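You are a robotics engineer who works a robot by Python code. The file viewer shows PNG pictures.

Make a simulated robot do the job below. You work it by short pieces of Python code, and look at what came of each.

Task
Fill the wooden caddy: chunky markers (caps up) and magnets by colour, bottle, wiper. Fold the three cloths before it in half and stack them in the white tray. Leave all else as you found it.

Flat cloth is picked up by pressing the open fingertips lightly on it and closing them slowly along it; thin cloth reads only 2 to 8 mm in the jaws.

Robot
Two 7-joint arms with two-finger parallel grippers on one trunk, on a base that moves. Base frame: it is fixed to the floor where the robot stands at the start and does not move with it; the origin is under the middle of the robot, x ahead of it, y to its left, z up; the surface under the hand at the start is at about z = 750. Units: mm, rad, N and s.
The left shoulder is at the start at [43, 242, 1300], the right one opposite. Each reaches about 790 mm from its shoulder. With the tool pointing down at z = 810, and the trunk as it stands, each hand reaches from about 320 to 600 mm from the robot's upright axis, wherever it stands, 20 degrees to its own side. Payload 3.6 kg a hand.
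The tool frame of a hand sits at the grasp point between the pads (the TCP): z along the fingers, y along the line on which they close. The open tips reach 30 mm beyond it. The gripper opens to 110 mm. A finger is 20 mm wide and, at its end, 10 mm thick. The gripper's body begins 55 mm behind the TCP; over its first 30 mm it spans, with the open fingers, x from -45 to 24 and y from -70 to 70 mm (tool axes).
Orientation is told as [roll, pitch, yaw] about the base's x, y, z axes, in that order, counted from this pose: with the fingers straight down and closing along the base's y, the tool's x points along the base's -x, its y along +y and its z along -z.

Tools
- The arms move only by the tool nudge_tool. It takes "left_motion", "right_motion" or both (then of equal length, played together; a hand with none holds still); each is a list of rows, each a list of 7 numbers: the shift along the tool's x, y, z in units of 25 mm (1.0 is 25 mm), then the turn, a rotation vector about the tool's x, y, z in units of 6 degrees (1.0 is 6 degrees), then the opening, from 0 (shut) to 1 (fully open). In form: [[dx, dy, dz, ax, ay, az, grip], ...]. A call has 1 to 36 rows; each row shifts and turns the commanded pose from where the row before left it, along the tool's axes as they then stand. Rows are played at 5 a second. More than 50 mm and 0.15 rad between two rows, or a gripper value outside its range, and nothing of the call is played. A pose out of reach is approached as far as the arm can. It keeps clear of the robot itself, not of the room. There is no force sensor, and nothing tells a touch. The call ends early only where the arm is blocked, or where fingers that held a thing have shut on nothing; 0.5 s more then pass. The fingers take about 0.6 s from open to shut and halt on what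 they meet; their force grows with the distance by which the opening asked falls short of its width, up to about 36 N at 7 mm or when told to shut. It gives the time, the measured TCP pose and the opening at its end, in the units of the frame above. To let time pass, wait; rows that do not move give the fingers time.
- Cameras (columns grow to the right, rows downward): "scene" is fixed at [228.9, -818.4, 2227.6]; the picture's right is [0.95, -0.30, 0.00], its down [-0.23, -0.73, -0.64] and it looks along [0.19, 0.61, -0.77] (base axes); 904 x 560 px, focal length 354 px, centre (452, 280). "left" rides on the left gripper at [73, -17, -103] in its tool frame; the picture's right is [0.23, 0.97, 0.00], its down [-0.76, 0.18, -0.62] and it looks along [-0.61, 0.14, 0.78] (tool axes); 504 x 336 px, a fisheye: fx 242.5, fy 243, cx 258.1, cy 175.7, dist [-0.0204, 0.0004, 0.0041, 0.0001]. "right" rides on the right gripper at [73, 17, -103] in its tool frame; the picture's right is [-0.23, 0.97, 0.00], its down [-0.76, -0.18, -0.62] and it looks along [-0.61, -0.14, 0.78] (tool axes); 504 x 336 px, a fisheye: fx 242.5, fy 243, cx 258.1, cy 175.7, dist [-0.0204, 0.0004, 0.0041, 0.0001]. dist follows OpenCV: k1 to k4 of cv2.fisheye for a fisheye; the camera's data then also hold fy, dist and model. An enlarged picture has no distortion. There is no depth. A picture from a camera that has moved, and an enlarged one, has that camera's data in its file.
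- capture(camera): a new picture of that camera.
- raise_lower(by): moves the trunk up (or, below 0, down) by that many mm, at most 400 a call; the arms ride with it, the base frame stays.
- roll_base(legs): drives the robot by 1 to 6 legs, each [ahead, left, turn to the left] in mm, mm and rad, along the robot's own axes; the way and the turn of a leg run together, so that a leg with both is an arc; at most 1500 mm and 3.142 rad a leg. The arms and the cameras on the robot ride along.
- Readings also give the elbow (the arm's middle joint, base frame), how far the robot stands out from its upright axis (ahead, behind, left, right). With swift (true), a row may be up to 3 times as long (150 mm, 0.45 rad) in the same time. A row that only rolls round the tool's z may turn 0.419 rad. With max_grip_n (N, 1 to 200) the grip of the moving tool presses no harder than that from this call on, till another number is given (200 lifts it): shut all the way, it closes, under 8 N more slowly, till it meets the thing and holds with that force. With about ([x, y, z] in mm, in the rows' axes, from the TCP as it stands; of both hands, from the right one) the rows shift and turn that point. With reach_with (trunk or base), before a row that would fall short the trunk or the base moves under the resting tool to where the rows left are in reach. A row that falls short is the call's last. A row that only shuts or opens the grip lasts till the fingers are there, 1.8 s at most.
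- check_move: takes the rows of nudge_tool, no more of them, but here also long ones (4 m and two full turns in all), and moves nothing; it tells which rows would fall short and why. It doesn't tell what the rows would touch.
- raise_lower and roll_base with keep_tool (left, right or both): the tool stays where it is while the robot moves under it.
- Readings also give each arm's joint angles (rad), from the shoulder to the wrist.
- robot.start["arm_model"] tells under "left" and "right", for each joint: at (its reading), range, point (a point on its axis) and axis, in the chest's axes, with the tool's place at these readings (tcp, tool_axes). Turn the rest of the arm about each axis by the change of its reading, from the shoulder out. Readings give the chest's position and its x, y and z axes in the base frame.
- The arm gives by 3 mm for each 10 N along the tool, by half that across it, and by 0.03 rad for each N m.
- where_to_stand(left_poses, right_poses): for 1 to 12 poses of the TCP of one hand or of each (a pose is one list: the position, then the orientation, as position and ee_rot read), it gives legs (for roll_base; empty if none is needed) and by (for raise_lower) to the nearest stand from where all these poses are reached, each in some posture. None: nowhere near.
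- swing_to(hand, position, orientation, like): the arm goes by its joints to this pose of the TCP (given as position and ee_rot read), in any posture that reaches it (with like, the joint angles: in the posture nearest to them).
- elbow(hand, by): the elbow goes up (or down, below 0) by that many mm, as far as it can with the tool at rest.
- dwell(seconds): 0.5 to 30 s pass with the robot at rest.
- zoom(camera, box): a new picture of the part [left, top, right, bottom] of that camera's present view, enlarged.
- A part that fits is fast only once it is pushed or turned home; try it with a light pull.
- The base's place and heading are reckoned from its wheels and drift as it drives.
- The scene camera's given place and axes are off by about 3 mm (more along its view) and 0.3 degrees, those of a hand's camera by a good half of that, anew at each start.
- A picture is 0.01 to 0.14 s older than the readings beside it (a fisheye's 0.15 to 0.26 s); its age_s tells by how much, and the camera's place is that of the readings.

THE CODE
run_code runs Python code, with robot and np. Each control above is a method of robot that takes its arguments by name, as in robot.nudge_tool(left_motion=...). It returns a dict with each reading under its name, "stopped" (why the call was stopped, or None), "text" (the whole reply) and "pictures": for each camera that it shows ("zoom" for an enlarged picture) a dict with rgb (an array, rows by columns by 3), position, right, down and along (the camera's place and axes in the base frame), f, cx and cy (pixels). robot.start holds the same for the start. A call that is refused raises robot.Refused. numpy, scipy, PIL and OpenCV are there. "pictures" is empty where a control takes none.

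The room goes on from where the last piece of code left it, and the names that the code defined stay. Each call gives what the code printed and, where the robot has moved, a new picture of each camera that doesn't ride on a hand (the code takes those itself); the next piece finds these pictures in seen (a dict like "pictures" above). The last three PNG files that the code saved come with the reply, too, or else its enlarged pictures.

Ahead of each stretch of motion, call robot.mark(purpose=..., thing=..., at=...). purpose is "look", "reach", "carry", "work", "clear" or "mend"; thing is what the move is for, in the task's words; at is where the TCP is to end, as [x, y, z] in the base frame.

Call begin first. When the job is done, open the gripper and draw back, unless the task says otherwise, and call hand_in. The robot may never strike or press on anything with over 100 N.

Request:
begin()

```text
The code runs in /workdir/runs/start0.
time_s: 0.0
left_position: [284.4, -4.0, 1035.1]
left_ee_rot: [0.007, -0.002, -0.005]
left_gripper_width: 110.1
left_joint angles: [1.583, 0.183, -1.782, 2.089, 1.932, -1.695, 2.433]
left_elbow: [354.0, 271.2, 1277.1]
right_position: [281.8, -400.1, 1015.2]
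right_ee_rot: [0.003, 0.002, 0.004]
right_gripper_width: 110.1
right_joint angles: [0.124, 1.695, -0.499, 2.292, 1.759, -1.37, 1.11]
right_elbow: [66.9, -553.1, 1326.1]
trunk travel left (down, up): [-414.0, 349.0]
robot x, y, heading: [0.8, -3.6, -0.004]
stands out: [420.0, 270.0, 340.0, 620.0]
chest position: [23.8, -0.2, 1300.6]
chest axes: [[0.9979, 0.0, -0.0651], [0.0, 1.0, 0.0002], [0.0651, -0.0002, 0.9979]]
at 0 s; pictures: scene
```

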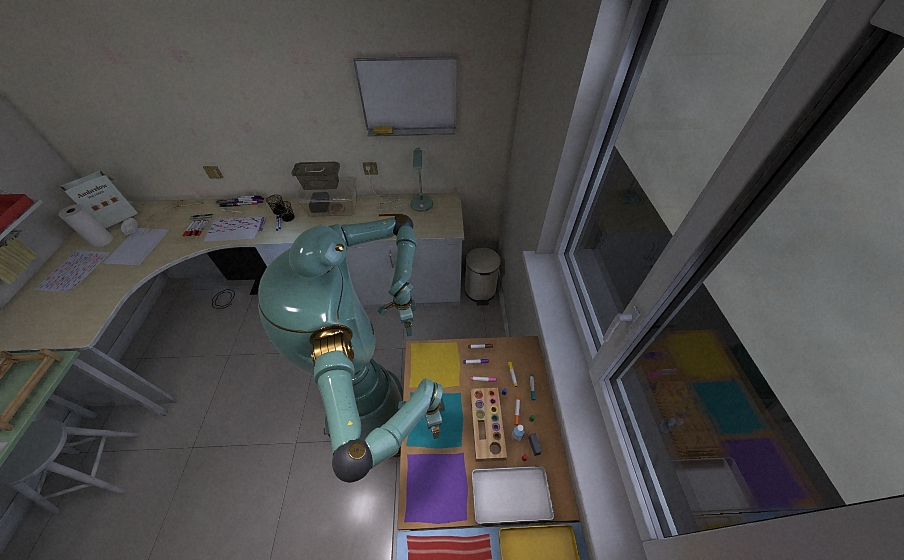

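```python
from PIL import Image
import json
def sv(p,n,s=1):
    im=Image.fromarray(p['rgb'])
    if s!=1: im=im.resize((int(im.width*s),int(im.height*s)),Image.LANCZOS)
    im.save(n)
z=robot.zoom(camera='scene',box=[380,320,600,560])
print(z['text'])
Z0=z['pictures']['zoom']; print({k:v for k,v in Z0.items() if k!='rgb'},Z0['rgb'].shape)
sv(Z0,'z0.png')
l=robot.capture(camera='left'); r=robot.capture(camera='right')
L0=l['pictures']['left'];R0=r['pictures']['right']
sv(L0,'l.png',2);sv(R0,'r.png',2)
print({k:v for k,v in L0.items() if k!='rgb'})
print(robot.start.keys())
print(robot.start['arm_model'])
print({k:v for k,v in robot.start['pictures']['scene'].items() if k!='rgb'})
```

```text
2.33 times; it has an f, cx and cy of its own
{'position': array([ 228.9, -818.4, 2227.6]), 'right': array([ 0.9539, -0.3001,  0.    ]), 'down': array([-0.2303, -0.7321, -0.641 ]), 'along': array([ 0.1924,  0.6115, -0.7675]), 'f': 825.2, 'cx': 363.3, 'cy': -93.3, 'age_s': 0.077} (560, 904, 3)
{'position': array([ 211.4,  -21.9, 1138.4]), 'right': array([-0.2221,  0.9751,  0.0052]), 'down': array([0.7609, 0.1699, 0.6262]), 'along': array([ 0.6097,  0.143 , -0.7796]), 'f': 242.5, 'cx': 258.1, 'cy': 175.7, 'fy': 243.0, 'dist': array([-0.0204,  0.0004,  0.0041,  0.0001]), 'model': 'fisheye', 'age_s': 0.203}
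dict_keys(['stopped', 'text', 'time_s', 'left_position', 'left_ee_rot', 'left_gripper_width', 'left_joint angles', 'left_elbow', 'right_position', 'right_ee_rot', 'right_gripper_width', 'right_joint angles', 'right_elbow', 'trunk travel left (down, up)', 'robot x, y, heading', 'stands out', 'chest position', 'chest axes', 'pictures', 'arm_model'])
{'left': {'at': [1.58389, 0.18378, -1.78216, 2.08881, 1.93138, -1.69419, 2.43386], 'range': [[-1.15192, 2.96706], [-0.40143, 2.56563], [-2.56563, 2.56563], [0.03491, 2.51327], [-2.86234, 2.86234], [-2.86234, 2.86234], [-3.00197, 3.00197]], 'point': [[19.5, 173.9, 0.2], [19.5, 242.0, 0.2], [111.6, 259.1, 1.4], [331.5, 270.9, -1.8], [328.7, 176.4, -21.6], [264.3, -4.9, -58.1], [267.9, -4.5, -113.0]], 'axis': [[0.0, -1.0, 0.0002], [-0.0134, 0.0002, 0.9999], [-0.9831, -0.1827, -0.0131], [-0.0253, 0.2061, -0.9782], [0.3292, 0.9256, 0.1865], [-0.5924, 0.6571, 0.4661], [-0.0668, -0.0068, 0.9977]], 'slides': [False, False, False, False, False, False, False], 'tcp': [276.9, -3.6, -247.7], 'tool_axes': [[-0.9978, 0.0046, -0.0668], [0.0041, 1.0, 0.007], [0.0668, 0.0068, -0.9977]]}, 'right': {'at': [0.12392, 1.69541, -0.49864, 2.29092, 1.75947, -1.36956, 1.11003], 'range': [[-1.15192, 2.96706], [-0.40143, 2.56563], [-2.56563, 2.56563], [0.03491, 2.51327], [-2.86234, 2.86234], [-2.86234, 2.86234], [-3.00197, 3.00197]], 'point': [[19.5, -173.4, 0.3], [19.5, -241.4, 0.3], [18.1, -334.3, 11.9], [41.8, -552.8, 28.3], [124.8, -519.5, -8.5], [263.7, -400.1, -77.8], [267.2, -399.9, -132.7]], 'axis': [[0.0, -1.0, 0.0002], [-0.9923, 0.0, -0.124], [-0.0154, -0.9922, 0.1236], [0.3665, 0.1094, 0.924], [0.7095, 0.6096, -0.3536], [0.8074, -0.3806, -0.4509], [0.0638, 0.0033, -0.998]], 'slides': [False, False, False, False, False, False, False], 'tcp': [275.8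, -399.5, -267.4], 'tool_axes': [[-0.998, -0.0035, -0.0638], [-0.0037, 1.0, 0.003], [0.0638, 0.0033, -0.998]]}}
{'position': array([ 228.9, -818.4, 2227.6]), 'right': array([ 0.9539, -0.3001,  0.    ]), 'down': array([-0.2303, -0.7321, -0.641 ]), 'along': array([ 0.1924,  0.6115, -0.7675]), 'f': 353.7, 'cx': 452.0, 'cy': 280.0, 'age_s': 0.077}
at 0 s; pictures: z0.png, l.png, r.png
```

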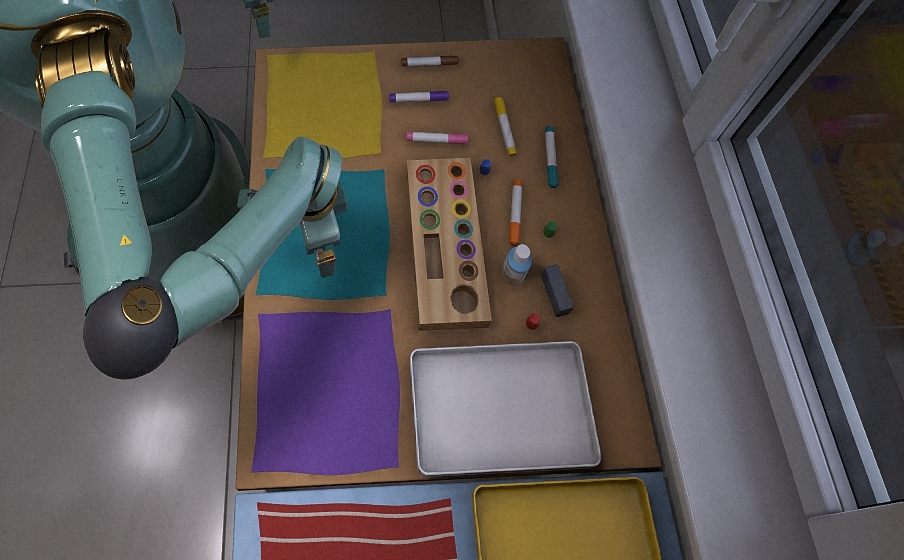

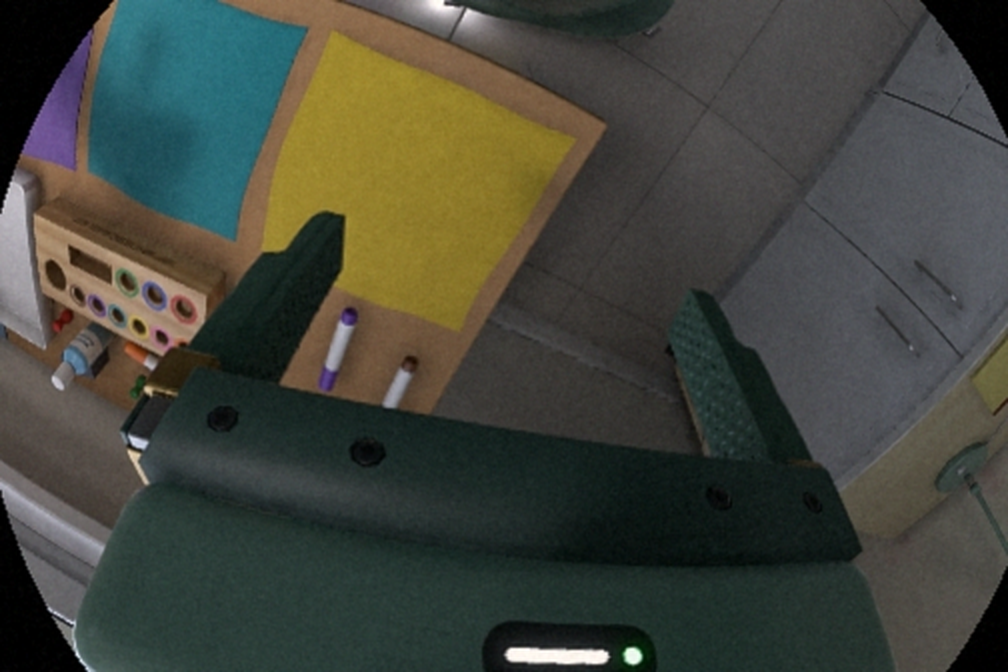

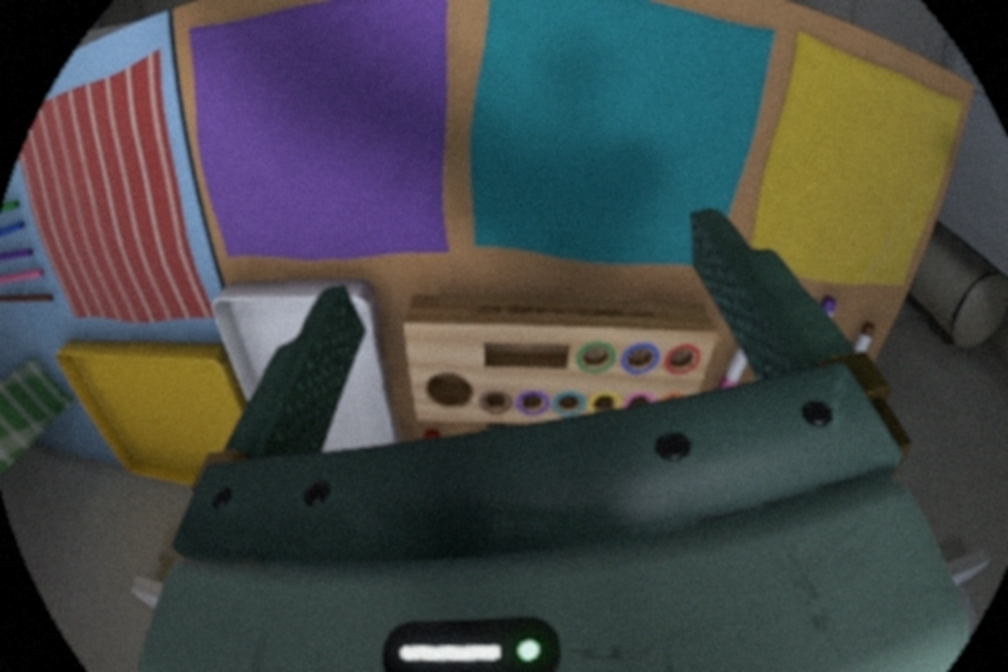

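```python
import cv2
from scipy.spatial.transform import Rotation as Rot
np.set_printoptions(precision=3,suppress=True,linewidth=160)
def axes(p): return np.array([p['right'],p['down'],p['along']],float)
def proj(p,X):
    X=np.asarray(X,float); c=(X-np.asarray(p['position']))@axes(p).T
    if p.get('model')=='fisheye':
        r=np.hypot(c[...,0],c[...,1])+1e-12; th=np.arctan2(r,c[...,2]); k=p['dist']
        td=th*(1+k[0]*th**2+k[1]*th**4+k[2]*th**6+k[3]*th**8)
        return np.stack([p['cx']+p['f']*td*c[...,0]/r,p['cy']+p['fy']*td*c[...,1]/r],-1)
    return np.stack([p['cx']+p['f']*c[...,0]/c[...,2],p['cy']+p['f']*c[...,1]/c[...,2]],-1)
def ray(p,uv):
    uv=np.asarray(uv,float)
    x=(uv[...,0]-p['cx'])/p['f']; y=(uv[...,1]-p['cy'])/p.get('fy',p['f'])
    if p.get('model')=='fisheye':
        td=np.hypot(x,y)+1e-12; th=td.copy(); k=p['dist']
        for _ in range(20): th=td/(1+k[0]*th**2+k[1]*th**4+k[2]*th**6+k[3]*th**8)
        c=np.stack([np.sin(th)*x/td,np.sin(th)*y/td,np.cos(th)],-1)
    else: c=np.stack([x,y,np.ones_like(x)],-1)
    d=c@np.linalg.inv(axes(p)).T
    return d/np.linalg.norm(d,axis=-1,keepdims=True)
def unp(p,uv,z):
    d=ray(p,uv); o=np.asarray(p['position'],float)
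    return o+d*((z-o[2])/d[...,2:3])
def tri(*obs):
    A=np.zeros((3,3));b=np.zeros(3)
    for p,uv in obs:
        d=ray(p,uv);M=np.eye(3)-np.outer(d,d);A+=M;b+=M@np.asarray(p['position'])
    X=np.linalg.solve(A,b)
    res=[np.linalg.norm(np.cross(X-p['position'],ray(p,uv))) for p,uv in obs]
    return X,np.array(res)
zs={}
for n,b in dict(a=[455,335,550,395],b=[455,380,550,465],c=[490,410,560,470]).items():
    zs[n]=robot.zoom(camera='scene',box=b)['pictures']['zoom']; sv(zs[n],f'z{n}.png'); print(n,zs[n]['f'],zs[n]['rgb'].shape)
```

```text
a 3301.0 (560, 904, 3)
b 2330.1 (560, 904, 3)
c 3301.0 (560, 904, 3)
at 0 s; pictures: za.png, zb.png, zc.png
```

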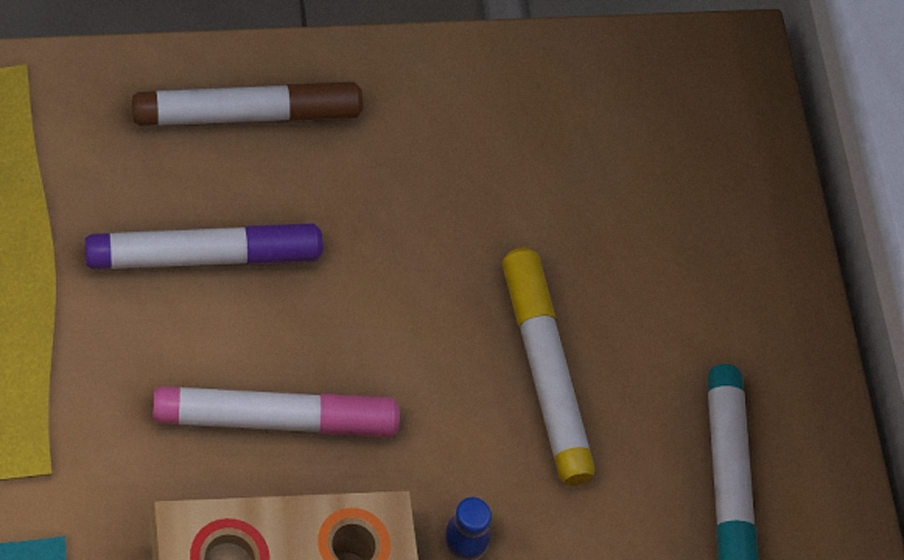

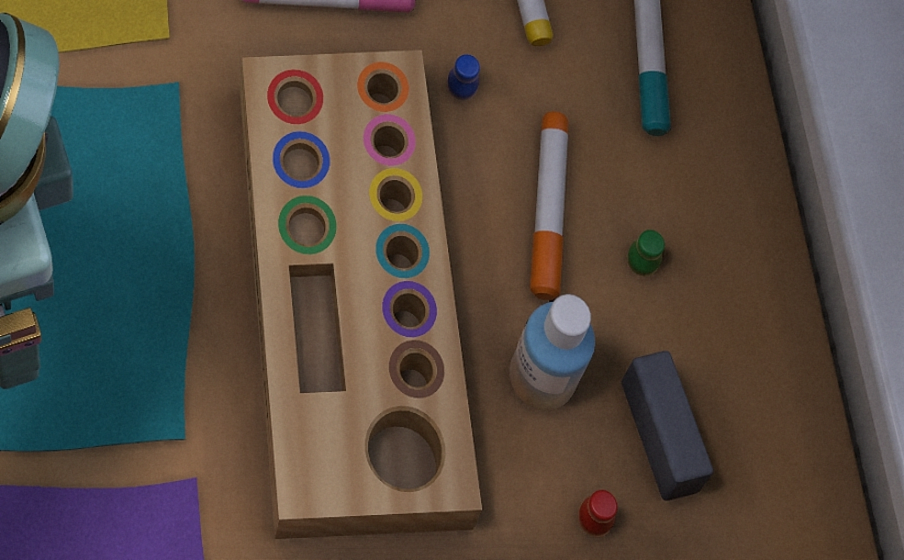

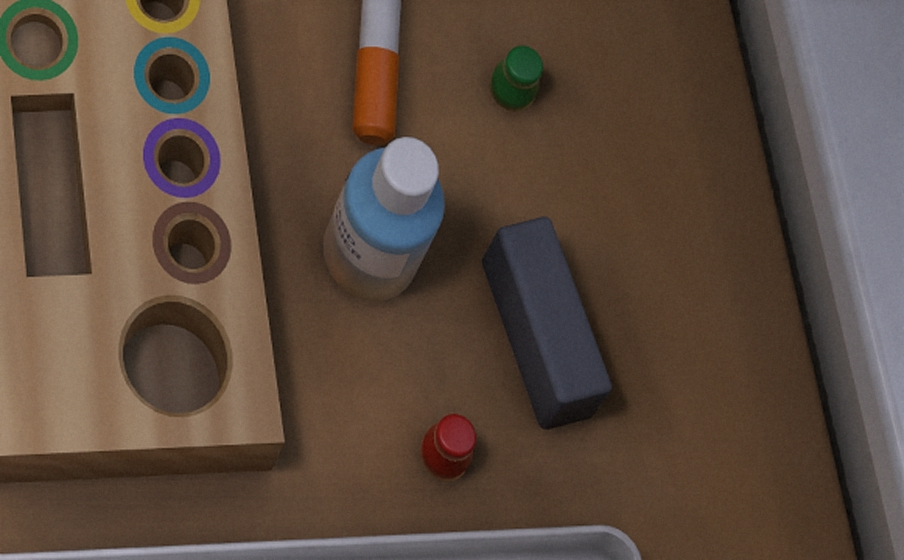

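```python
from PIL import ImageDraw
def ortho(p,x0,x1,y0,y1,z=750,s=1.0,grid=50,name=None):
    # picture: up = +x, left = +y
    W=int((y1-y0)*s);H=int((x1-x0)*s)
    yy=y1-(np.arange(W)+.5)/s; xx=x1-(np.arange(H)+.5)/s
    X=np.stack([np.repeat(xx[:,None],W,1),np.repeat(yy[None],H,0),np.full((H,W),z)],-1)
    uv=proj(p,X).astype(np.float32)
    im=cv2.remap(p['rgb'],uv[...,0]-.5,uv[...,1]-.5,cv2.INTER_CUBIC)
    if grid:
        I=Image.fromarray(im);d=ImageDraw.Draw(I,'RGBA')
        for x in range(int(np.ceil(x0/grid)*grid),int(x1)+1,grid):
            v=(x1-x)*s; d.line([0,v,W,v],fill=(255,255,255,60)); d.text((2,v),str(x),fill=(255,255,0,255))
        for y in range(int(np.ceil(y0/grid)*grid),int(y1)+1,grid):
            u=(y1-y)*s; d.line([u,0,u,H],fill=(255,255,255,60)); d.text((u+2,2),str(y),fill=(255,255,0,255))
        im=np.array(I)
    if name: Image.fromarray(im).save(name)
    return im
ortho(Z0,0,950,-1150,150,name='o0.png');ortho(R0,0,950,-1150,150,name='o1.png');ortho(L0,0,950,-1150,150,name='o2.png')
```

```text
at 0 s; pictures: o0.png, o1.png, o2.png
```

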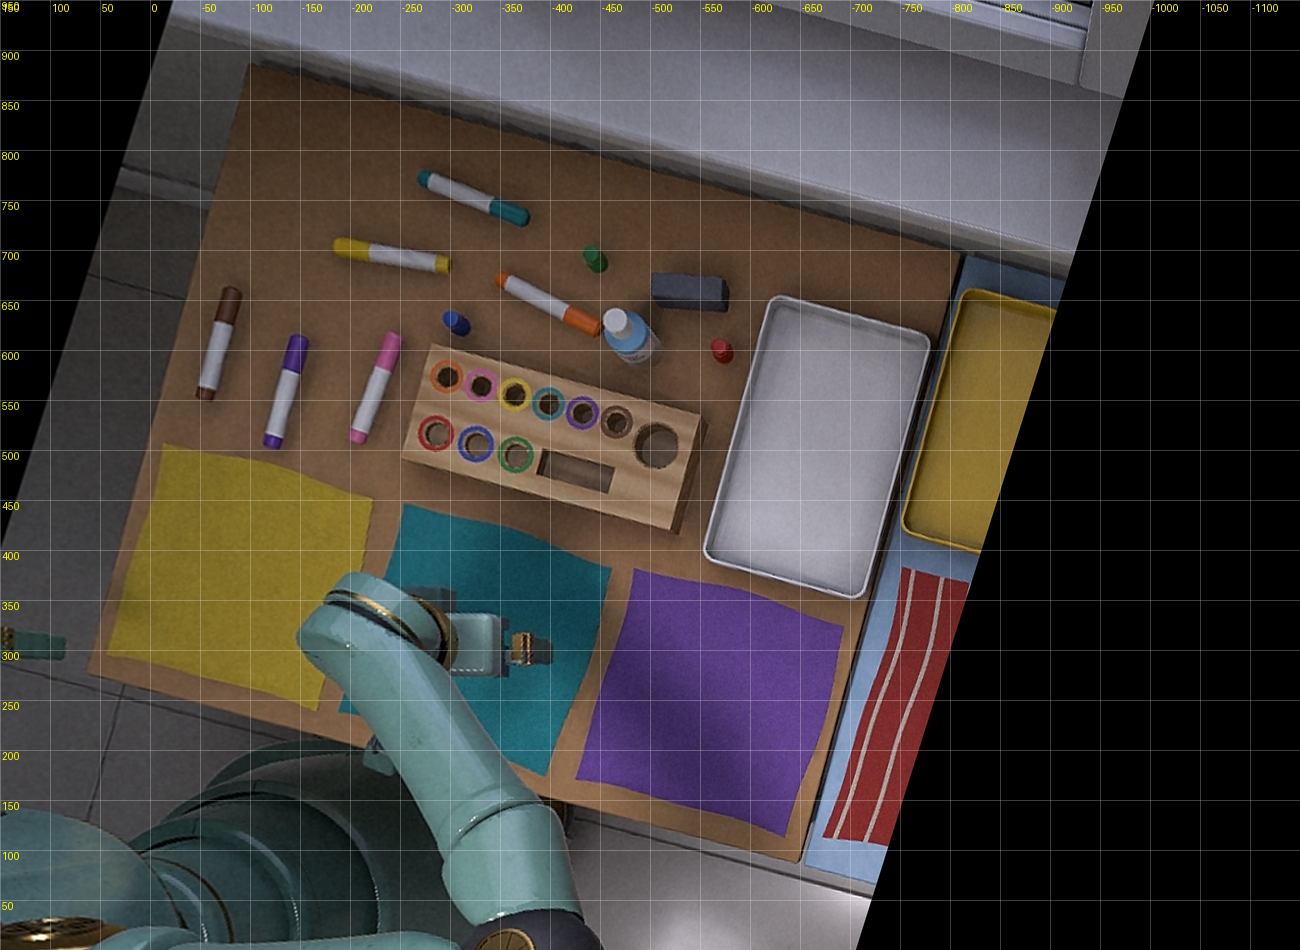

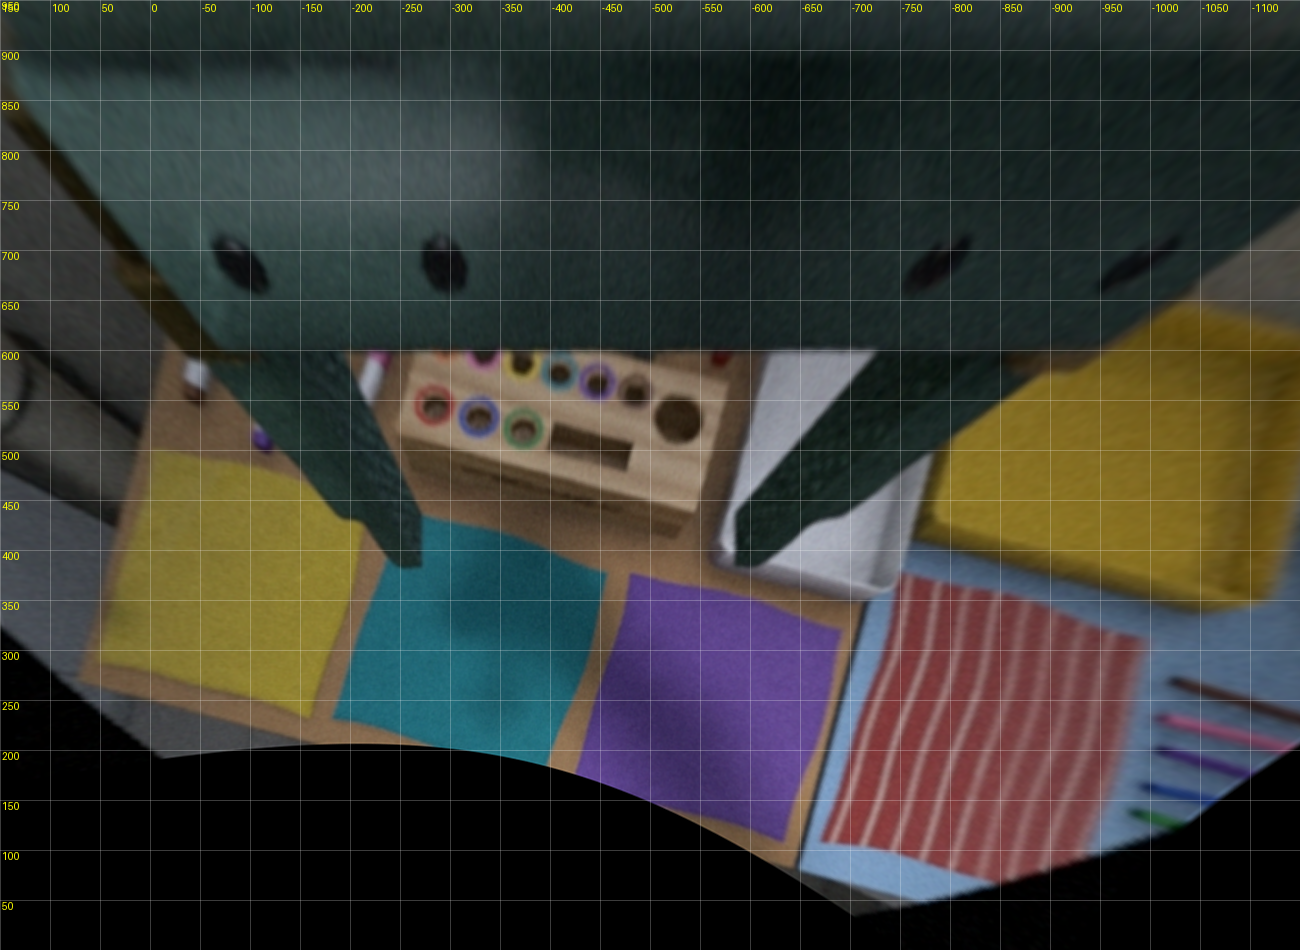

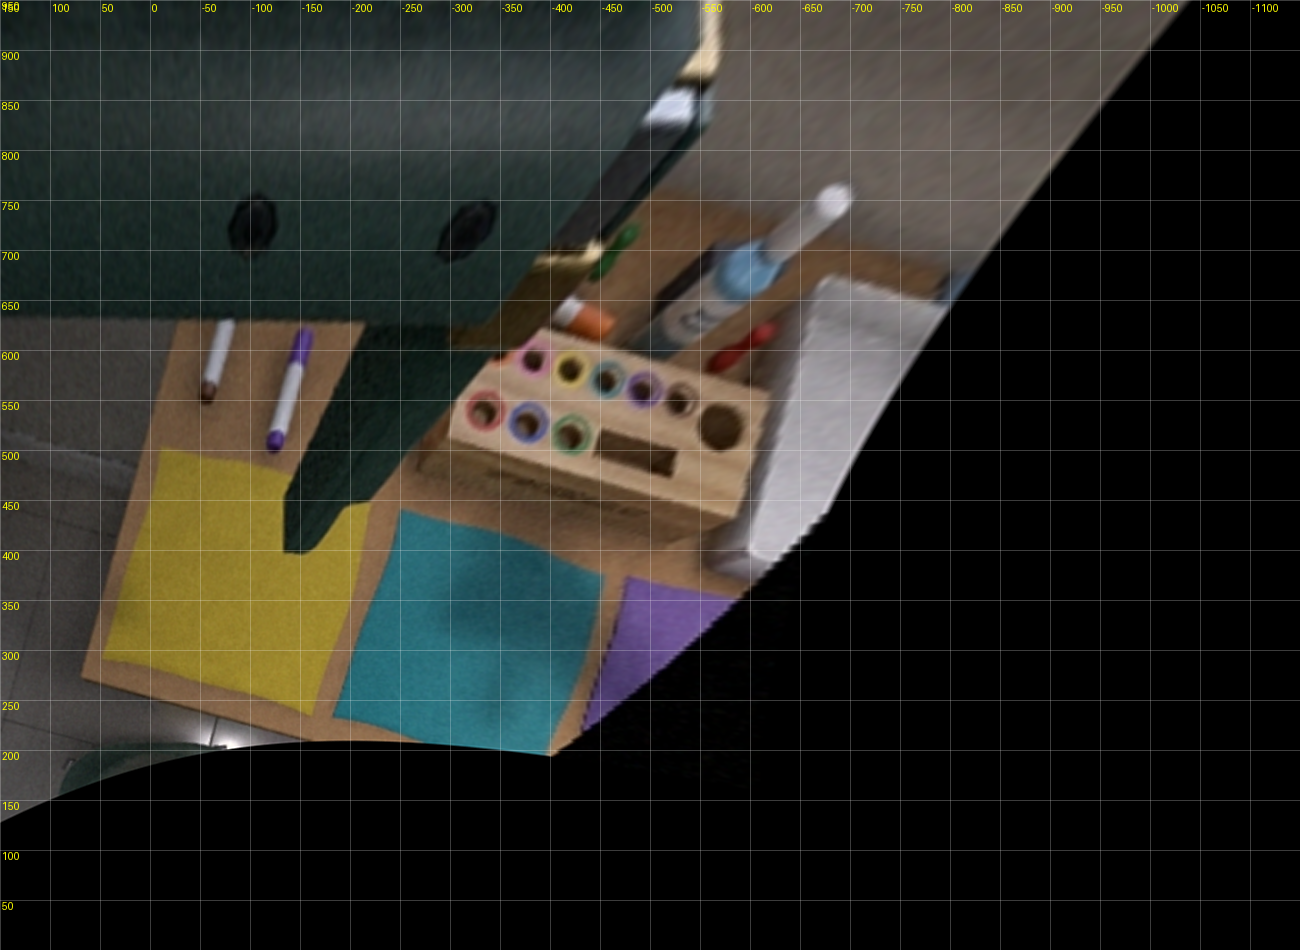

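```python
def zoom(cam,box,n=1):
    ps=[robot.zoom(camera=cam,box=[float(b) for b in box])['pictures']['zoom'] for _ in range(n)]
    p=dict(ps[0])
    if n>1: p['rgb']=np.mean([q['rgb'].astype(np.float32) for q in ps],0).round().astype(np.uint8)
    return p
def bright(p,g=0.7):
    q=dict(p); q['rgb']=(255*(p['rgb']/255.)**g).astype(np.uint8); return q
zb=zoom('scene',[250,200,500,500]); sv(bright(zb),'a.png')
zr=zoom('right',[190,120,380,240],2); sv(bright(zr),'b.png',2); print({k:v for k,v in zr.items() if k!='rgb'},zr['rgb'].shape)
zl=zoom('left',[10,90,150,210],2); sv(bright(zl),'c.png',2); print({k:v for k,v in zl.items() if k!='rgb'},zl['rgb'].shape)
```

```text
{'position': array([ 209.1, -383.7, 1118.9]), 'right': array([0.224, 0.975, 0.002]), 'down': array([ 0.762, -0.177,  0.622]), 'along': array([ 0.607, -0.138, -0.783]), 'f': 582.0, 'cx': 172.4, 'cy': 239.5, 'age_s': 0.202} (504, 504, 3)
{'position': array([ 211.4,  -21.9, 1138.4]), 'right': array([-0.222,  0.975,  0.005]), 'down': array([0.761, 0.17 , 0.626]), 'along': array([ 0.61 ,  0.143, -0.78 ]), 'f': 365.9, 'cx': 680.2, 'cy': 325.5, 'age_s': 0.203} (504, 504, 3)
at 0 s; pictures: a.png, b.png, c.png
```

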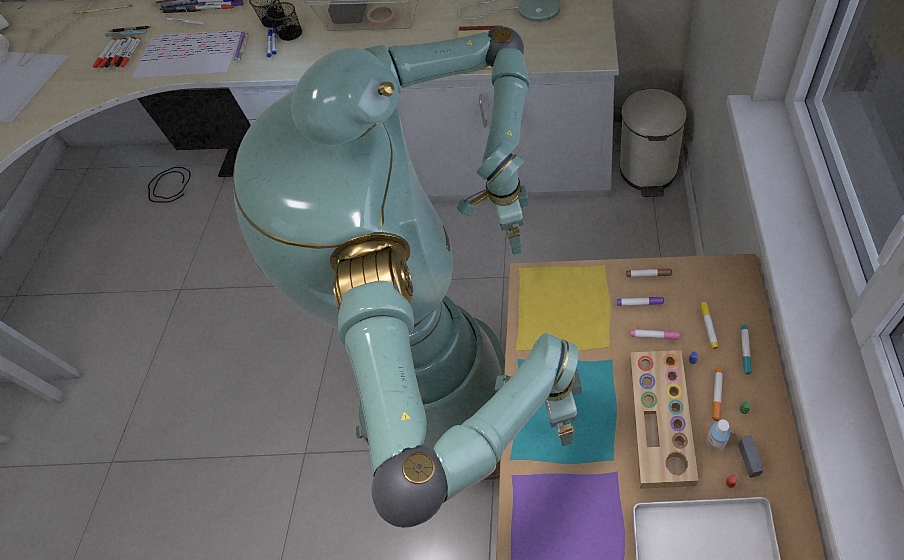

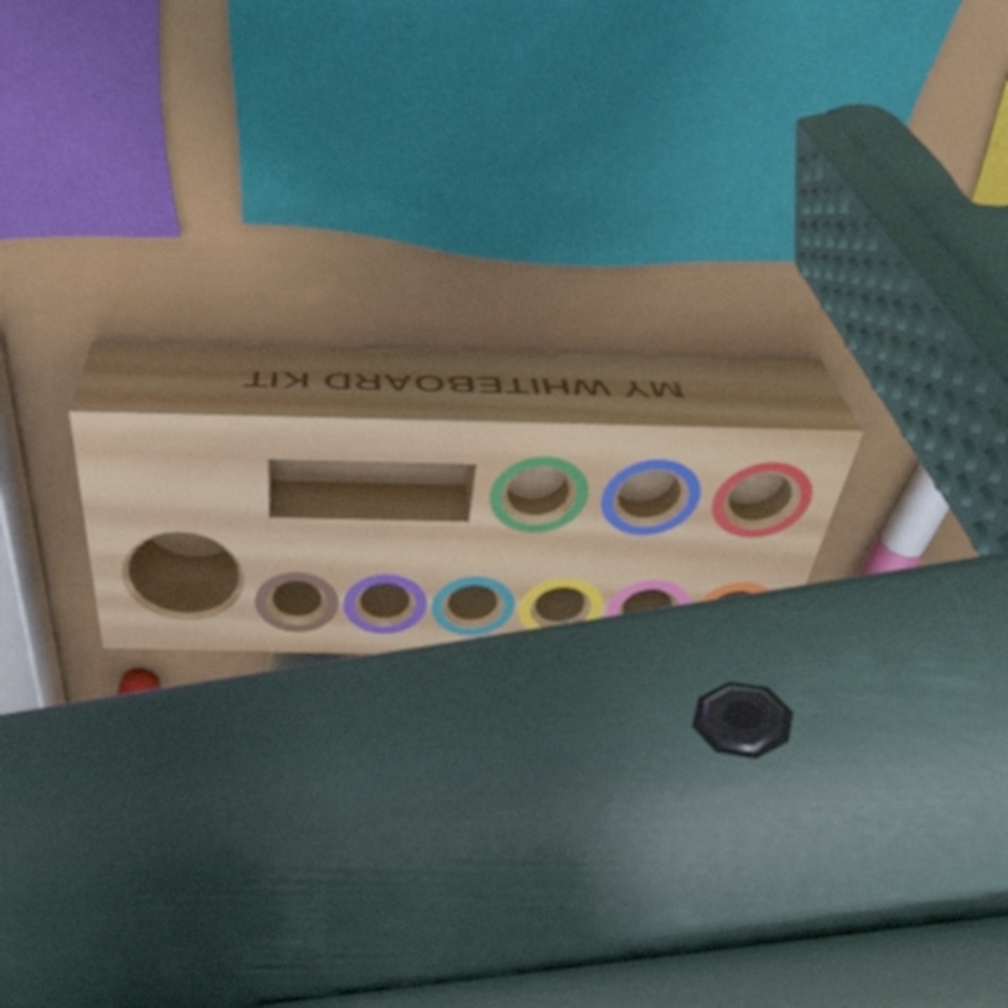

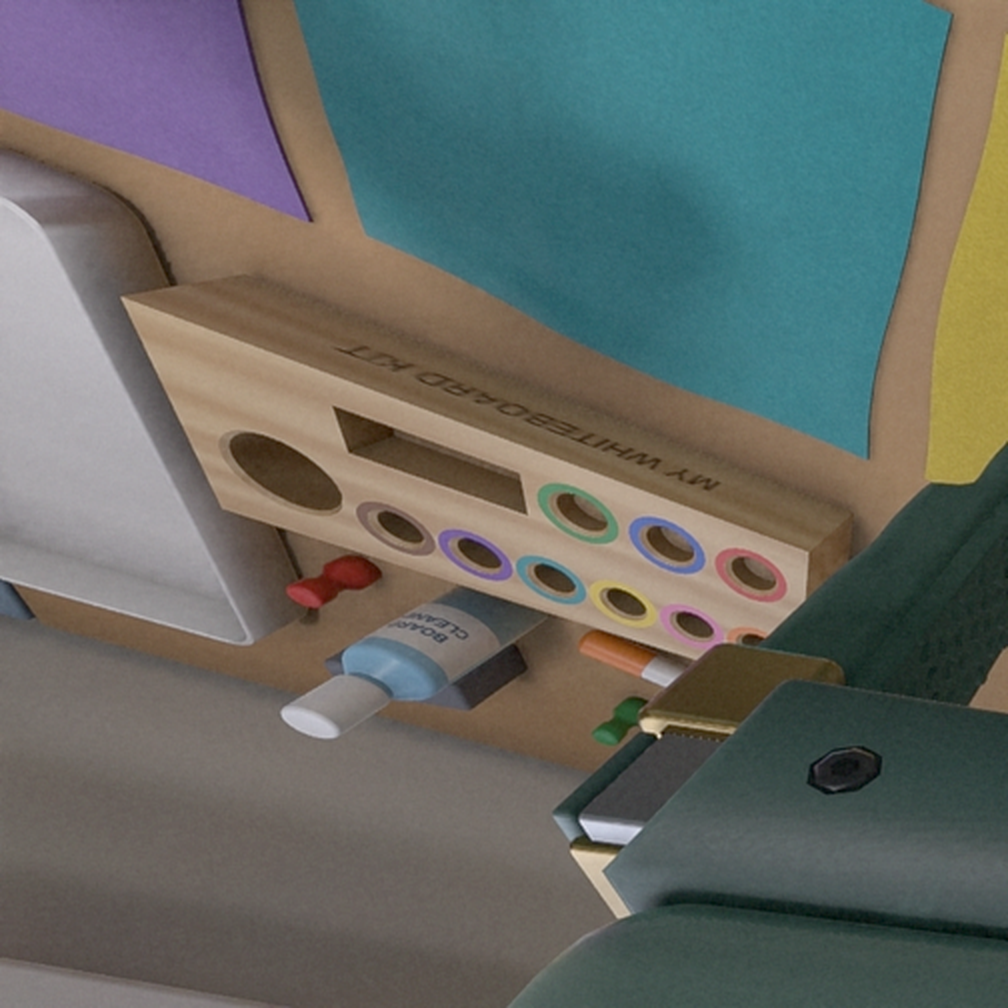

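```python
TH=np.radians(-14.94)
RT=Rot.from_euler('z',TH).as_matrix()   # table -> base
def t2b(p): return np.asarray(p,float)@RT.T
def b2t(p): return np.asarray(p,float)@RT
def inT(p):
    q=dict(p)
    for k in('position','right','down','along'): q[k]=b2t(p[k])
    A=axes(q); U,_,Vt=np.linalg.svd(A); A=U@Vt
    q['right'],q['down'],q['along']=A
    return q
def cap(cam): return inT(robot.capture(camera=cam)['pictures'][cam])
def zoomat(cam,pts,n=2,pad=3,ref=None):
    ref=ref or cap(cam)
    uv=proj(ref,np.array(pts,float)); H,W=ref['rgb'].shape[:2]
    b=[max(0,uv[:,0].min()-pad),max(0,uv[:,1].min()-pad),min(W,uv[:,0].max()+pad),min(H,uv[:,1].max()+pad)]
    return inT(zoom(cam,b,n))
def boxpts(u0,u1,v0,v1,z0,z1=None):
    z1=z0 if z1 is None else z1
    return [[u,v,z] for u in(u0,u1) for v in(v0,v1) for z in(z0,z1)]
S0=cap('scene');LT0=cap('left');RT0=cap('right')
cb=boxpts(520,670,-420,-100,750,795)
cS=zoomat('scene',cb,4);cR=zoomat('right',cb,4);cL=zoomat('left',cb,4)
ims=[ortho(bright(p),520,670,-420,-100,z=788,s=3,grid=20) for p in(cS,cR,cL)]
Image.fromarray(np.vstack(ims)).save('a.png')
```

```text
at 0 s; pictures: a.png
```

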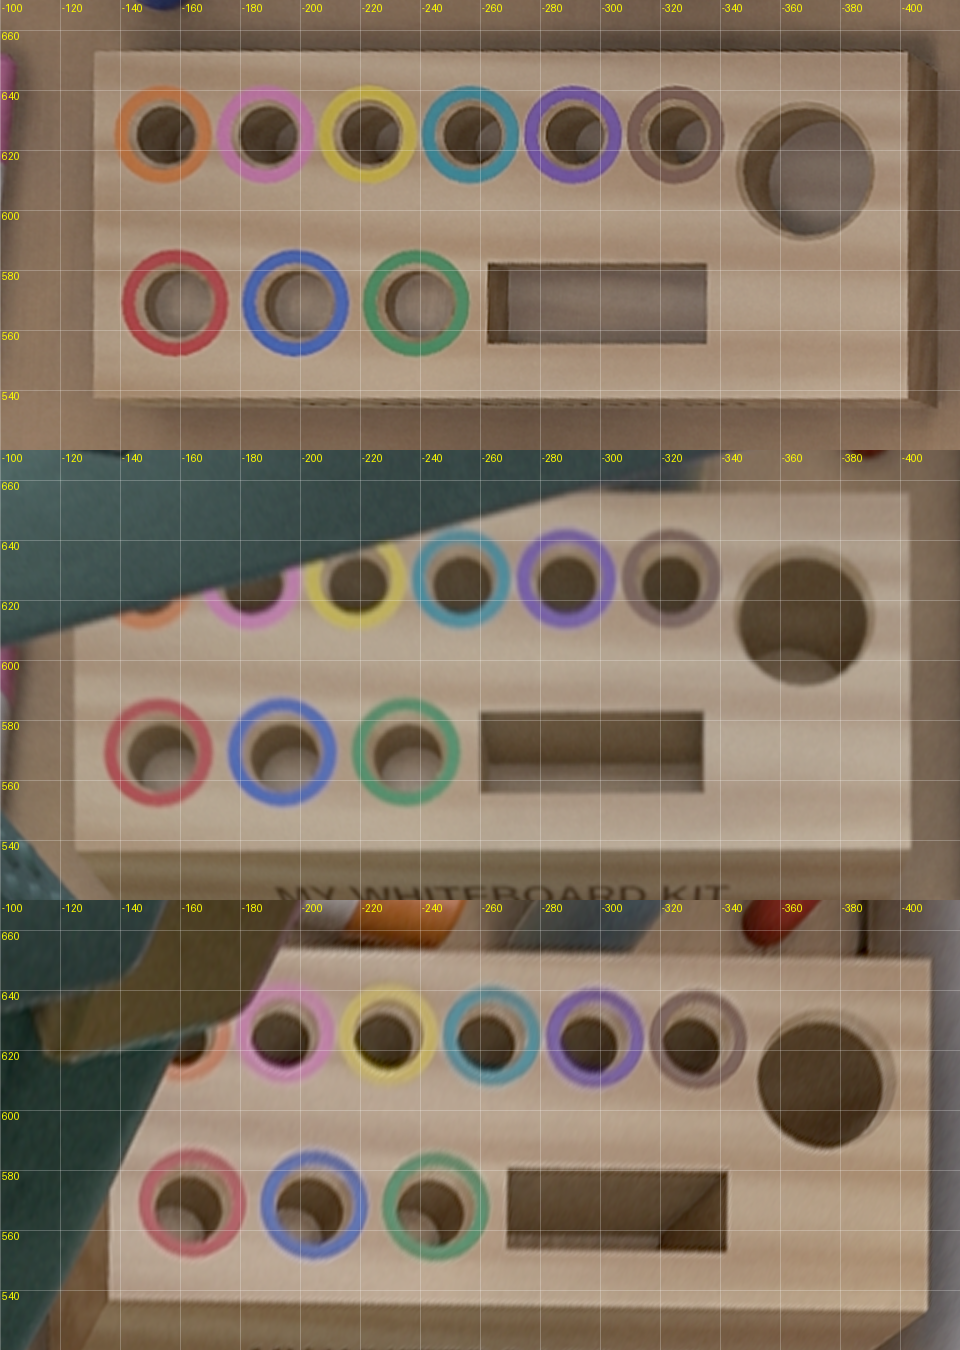

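```python
tb=boxpts(240,520,-620,150,750)
tS=zoomat('scene',boxpts(240,900,-620,150,750),4)
ortho(bright(tS),230,900,-640,160,z=750,s=1.6,grid=50,name='a.png')
```

```text
at 0 s; pictures: a.png
```

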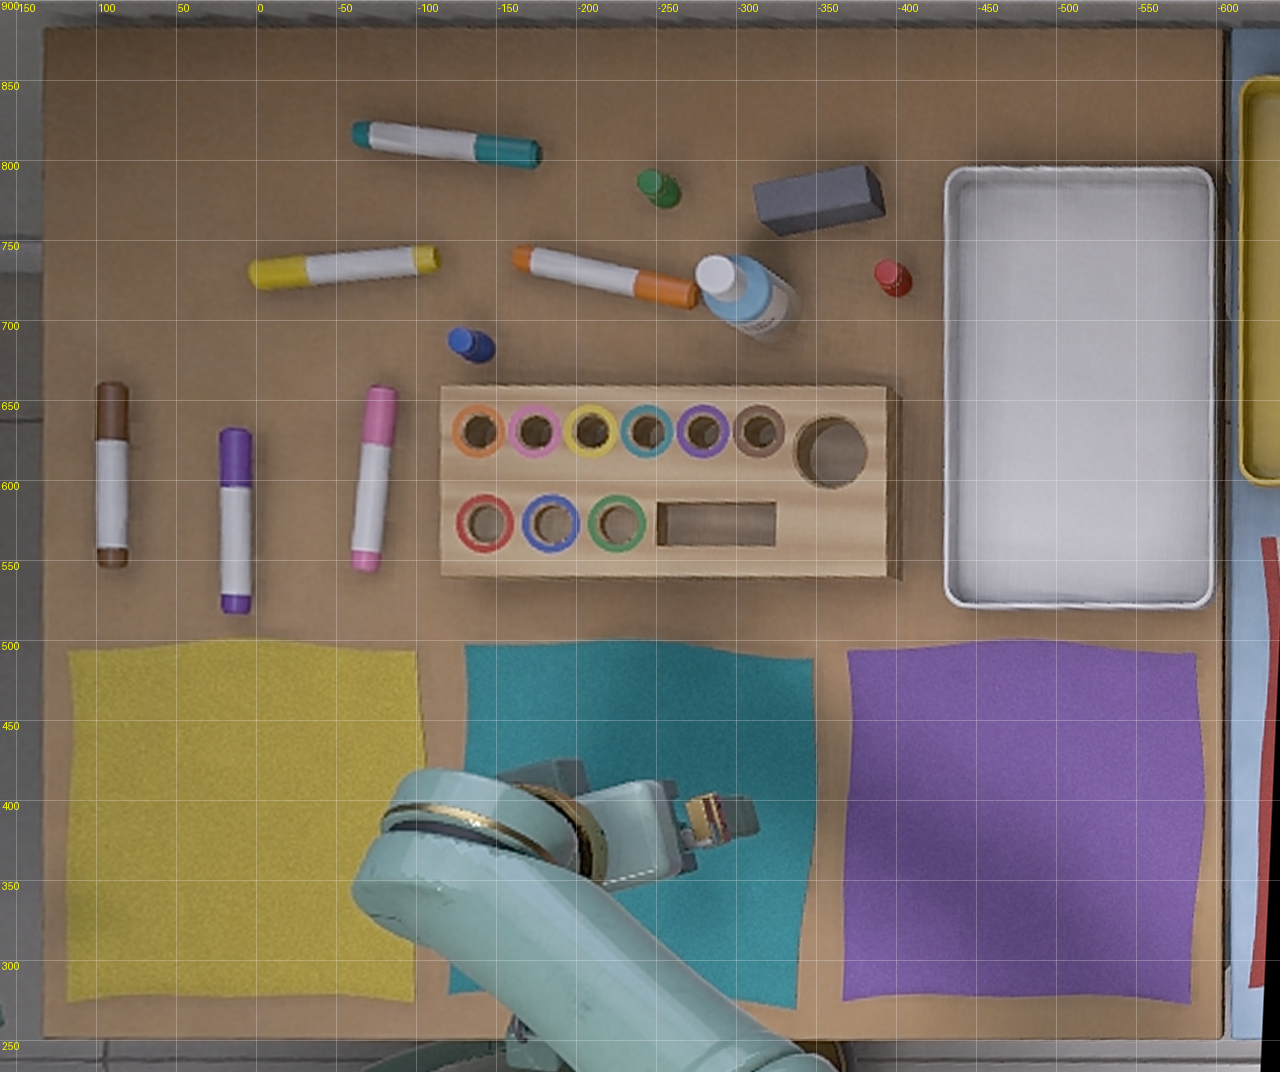

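```python
from scipy.optimize import least_squares
from scipy import ndimage as ndi
def patch(p,X,h,s=4):
    return ortho(p,X[0]-h,X[0]+h,X[1]-h,X[1]+h,z=X[2],s=s,grid=0).astype(np.float32)
def chroma(im):
    l=np.log(im+8); return np.stack([l[...,0]-l[...,1],l[...,2]-l[...,1],0.4*l.mean(-1)],-1).astype(np.float32)
def match(ref,p,X,h,srch,s=4,mask=None):
    im=patch(p,X,h+srch,s)
    a=cv2.GaussianBlur(chroma(ref),(0,0),1.5);b=cv2.GaussianBlur(chroma(im),(0,0),1.5)
    if mask is None: r=cv2.matchTemplate(b,a,cv2.TM_CCOEFF_NORMED)
    else: r=np.nan_to_num(cv2.matchTemplate(b,a,cv2.TM_CCOEFF_NORMED,mask=np.repeat(mask[...,None],3,2).astype(np.float32)),nan=0,posinf=0,neginf=0)
    i,j=np.unravel_index(r.argmax(),r.shape); di=dj=0
    if 0<i<r.shape[0]-1 and 0<j<r.shape[1]-1:
        di=.5*(r[i-1,j]-r[i+1,j])/(r[i-1,j]-2*r[i,j]+r[i+1,j]); dj=.5*(r[i,j-1]-r[i,j+1])/(r[i,j-1]-2*r[i,j]+r[i,j+1])
    return np.array([X[0]+srch-(i+di)/s,X[1]+srch-(j+dj)/s,X[2]]),r.max()
def annulus(h,r0,r1,s=4):
    n=int(2*h*s); g=(np.arange(n)+.5)/s-h; R=np.hypot(*np.meshgrid(g,g)); return ((R>=r0)&(R<=r1))
def px(u0,v0,s,col,row): return [u0-row/s,v0-col/s]
F={}
for n,(c,r) in dict(y1=(67,651),y2=(416,651),y3=(66,1002),y4=(414,1001),t1=(465,645),t2=(813,659),t3=(449,994),t4=(797,1009),p1=(847,651),p2=(1196,654),p3=(843,1001),p4=(1191,1003)).items():
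    F[n]=np.array(px(900,160,1.6,c,r)+[751.])
for n,(c,r) in dict(orange=(163,134),pink=(265,134),yellow=(368,134),teal=(470,134),purple=(573,134),brown=(675,134),red=(175,303),blue=(295,303),green=(416,303),c3=(94,398),c4=(908,398),c2=(908,52)).items():
    F[n]=np.array(px(670,-100,3,c,r)+[788.])
rings=['orange','pink','yellow','teal','purple','brown','red','blue','green']
def fitring(p,X,R,s=6,wid=2.5):
    # outer edge of coloured ring
    X=np.array(X,float)
    for it in range(3):
        h=R+6; im=cv2.GaussianBlur(chroma(patch(p,X,h,s)),(0,0),1.5)
        pts=[];ws=[]
        for a in np.linspace(0,2*np.pi,72,endpoint=False):
            rr=np.arange(R-wid,R+wid,.1)
            ii=(h-rr*np.cos(a))*s-.5; jj=(h-rr*np.sin(a))*s-.5
            pr=np.stack([ndi.map_coordinates(im[...,c],[ii,jj],order=1) for c in range(3)],-1)
            g=np.linalg.norm(np.gradient(ndi.gaussian_filter1d(pr,3,axis=0),axis=0),axis=1); k=g.argmax()
            pts.append(X[:2]+rr[k]*np.array([np.cos(a),np.sin(a)]))
        pts=np.array(pts)
        f=least_squares(lambda x:np.linalg.norm(pts-x[:2],axis=1)-x[2],[X[0],X[1],R],loss='cauchy',f_scale=.2)
        X[:2]=f.x[:2]
    return X,f.x[2],np.median(np.abs(f.fun))
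cS6a=zoomat('scene',boxpts(530,660,-270,-125,788),6);cS6b=zoomat('scene',boxpts(530,660,-410,-240,788),6)
for n in rings:
    X,R,e=fitring(cS6a if F[n][1]>-245 else cS6b,F[n],16.3 if n in rings[:6] else 17.7,wid=1.5); F[n]=X; print(n,X,R,e)
REF={};obs=[]
for n,X in F.items():
    h=19 if n in rings else 10
    p=zoomat('scene',boxpts(X[0]-h,X[0]+h,X[1]-h,X[1]+h,X[2]),3,pad=30)
    REF[n]=patch(p,X,h); obs.append(('scene',n,X.copy()))
    for cam,ref in(('left',LT0),('right',RT0)):
        uv=proj(ref,X)
        if not(5<uv[0]<499 and 5<uv[1]<331): continue
        try: q=zoomat(cam,boxpts(X[0]-h-14,X[0]+h+14,X[1]-h-14,X[1]+h+14,X[2]),2,pad=6,ref=ref)
        except Exception as e: print(n,cam,e); continue
        Y,sc=match(REF[n],q,X,h,14,mask=annulus(h,12.5,18.5) if n in rings else None)
        print(n,cam,Y-X,round(sc,3))
        if sc>.8: obs.append((cam,n,Y))
```

```text
orange [ 625.155 -154.414  788.   ] 16.201269966682 0.0025059801108060498
pink [ 625.123 -188.62   788.   ] 16.293629792189744 0.013722951610448675
yellow [ 625.073 -222.851  788.   ] 16.220665515873954 0.021931292187924
teal [ 625.247 -256.815  788.   ] 16.069585641433743 0.03222801345543935
purple [ 625.205 -290.949  788.   ] 16.223565436972613 0.027892094416024804
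brown [ 625.193 -325.07   788.   ] 16.227661348988914 0.034419116824492946
red [ 568.932 -158.412  788.   ] 17.643336591740848 0.05000114258130317
blue [ 568.881 -198.657  788.   ] 17.706321883909798 0.014239883232940898
green [ 568.844 -238.916  788.   ] 17.625099174678017 0.027887570087319347
y1 left [-4.036  2.402  0.   ] 0.992
y1 right [-7.289  6.941  0.   ] 0.985
y2 left [-7.133  1.763  0.   ] 0.678
y2 right [14.  6.  0.] 0.518
y3 left [-5.139  3.964  0.   ] 0.99
y3 right [-9.632  6.985  0.   ] 0.975
y4 left [-6.34   3.875  0.   ] 0.989
y4 right [-8.443  3.807  0.   ] 0.996
t1 left [-6.767  2.755  0.   ] 0.992
t1 right [ -6.5 -14.    0. ] 0.388
t2 left [-9.575  4.037  0.   ] 0.988
t2 right [-5.962  3.05   0.   ] 0.997
t3 left [-6.888  4.305  0.   ] 0.994
t3 right [-8.302  4.148  0.   ] 0.997
p1 left [-9.725  5.993  0.   ] 0.961
p1 right [-5.572  2.851  0.   ] 0.997
p2 right [-4.551  0.878  0.   ] 0.995
p4 right [-6.174 -0.358  0.   ] 0.997
orange left [14.  4.  0.] 0.201
orange right [0.255 5.386 0.   ] 0.129
pink left [ 0.102 -6.7    0.   ] 0.921
pink right [0.25 4.26 0.  ] 0.347
yellow left [-0.384 -7.004  0.   ] 0.98
yellow right [0.615 3.405 0.   ] 0.468
teal left [-0.803 -7.396  0.   ] 0.983
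teal right [1.653 2.863 0.   ] 0.955
purple left [-1.248 -7.234  0.   ] 0.99
purple right [1.831 2.247 0.   ] 0.968
brown left [-1.723 -7.449  0.   ] 0.963
brown right [2.029 1.587 0.   ] 0.916
red left [-0.35  -5.905  0.   ] 0.902
red right [-0.2    5.401  0.   ] 0.853
blue left [-0.802 -6.369  0.   ] 0.907
blue right [-0.035  4.102  0.   ] 0.844
Traceback (most recent call last):
  File "code7", line 55, in <module>
    Y,sc=match(REF[n],q,X,h,14,mask=annulus(h,12.5,18.5) if n in rings else None)
         ~~~~~^^^^^^^^^^^^^^^^^^^^^^^^^^^^^^^^^^^^^^^^^^^^^^^^^^^^^^^^^^^^^^^^^^^
  File "code7", line 12, in match
    else: r=np.nan_to_num(cv2.matchTemplate(b,a,cv2.TM_CCOEFF_NORMED,mask=np.repeat(mask[...,None],3,2).astype(np.float32)),nan=0,posinf=0,neginf=0)
                          ~~~~~~~~~~~~~~~~~^^^^^^^^^^^^^^^^^^^^^^^^^^^^^^^^^^^^^^^^^^^^^^^^^^^^^^^^^^^^^^^^^^^^^^^^^^^^^^^^
cv2.error: OpenCV(4.12.0) /io/opencv/modules/imgproc/src/templmatch.cpp:766: error: (-215:Assertion failed) _templ.size() == _mask.size() in function 'matchTemplateMask'
at 0 s; pictures: 201_zoom.png, 202_zoom.png, 203_zoom.png
```

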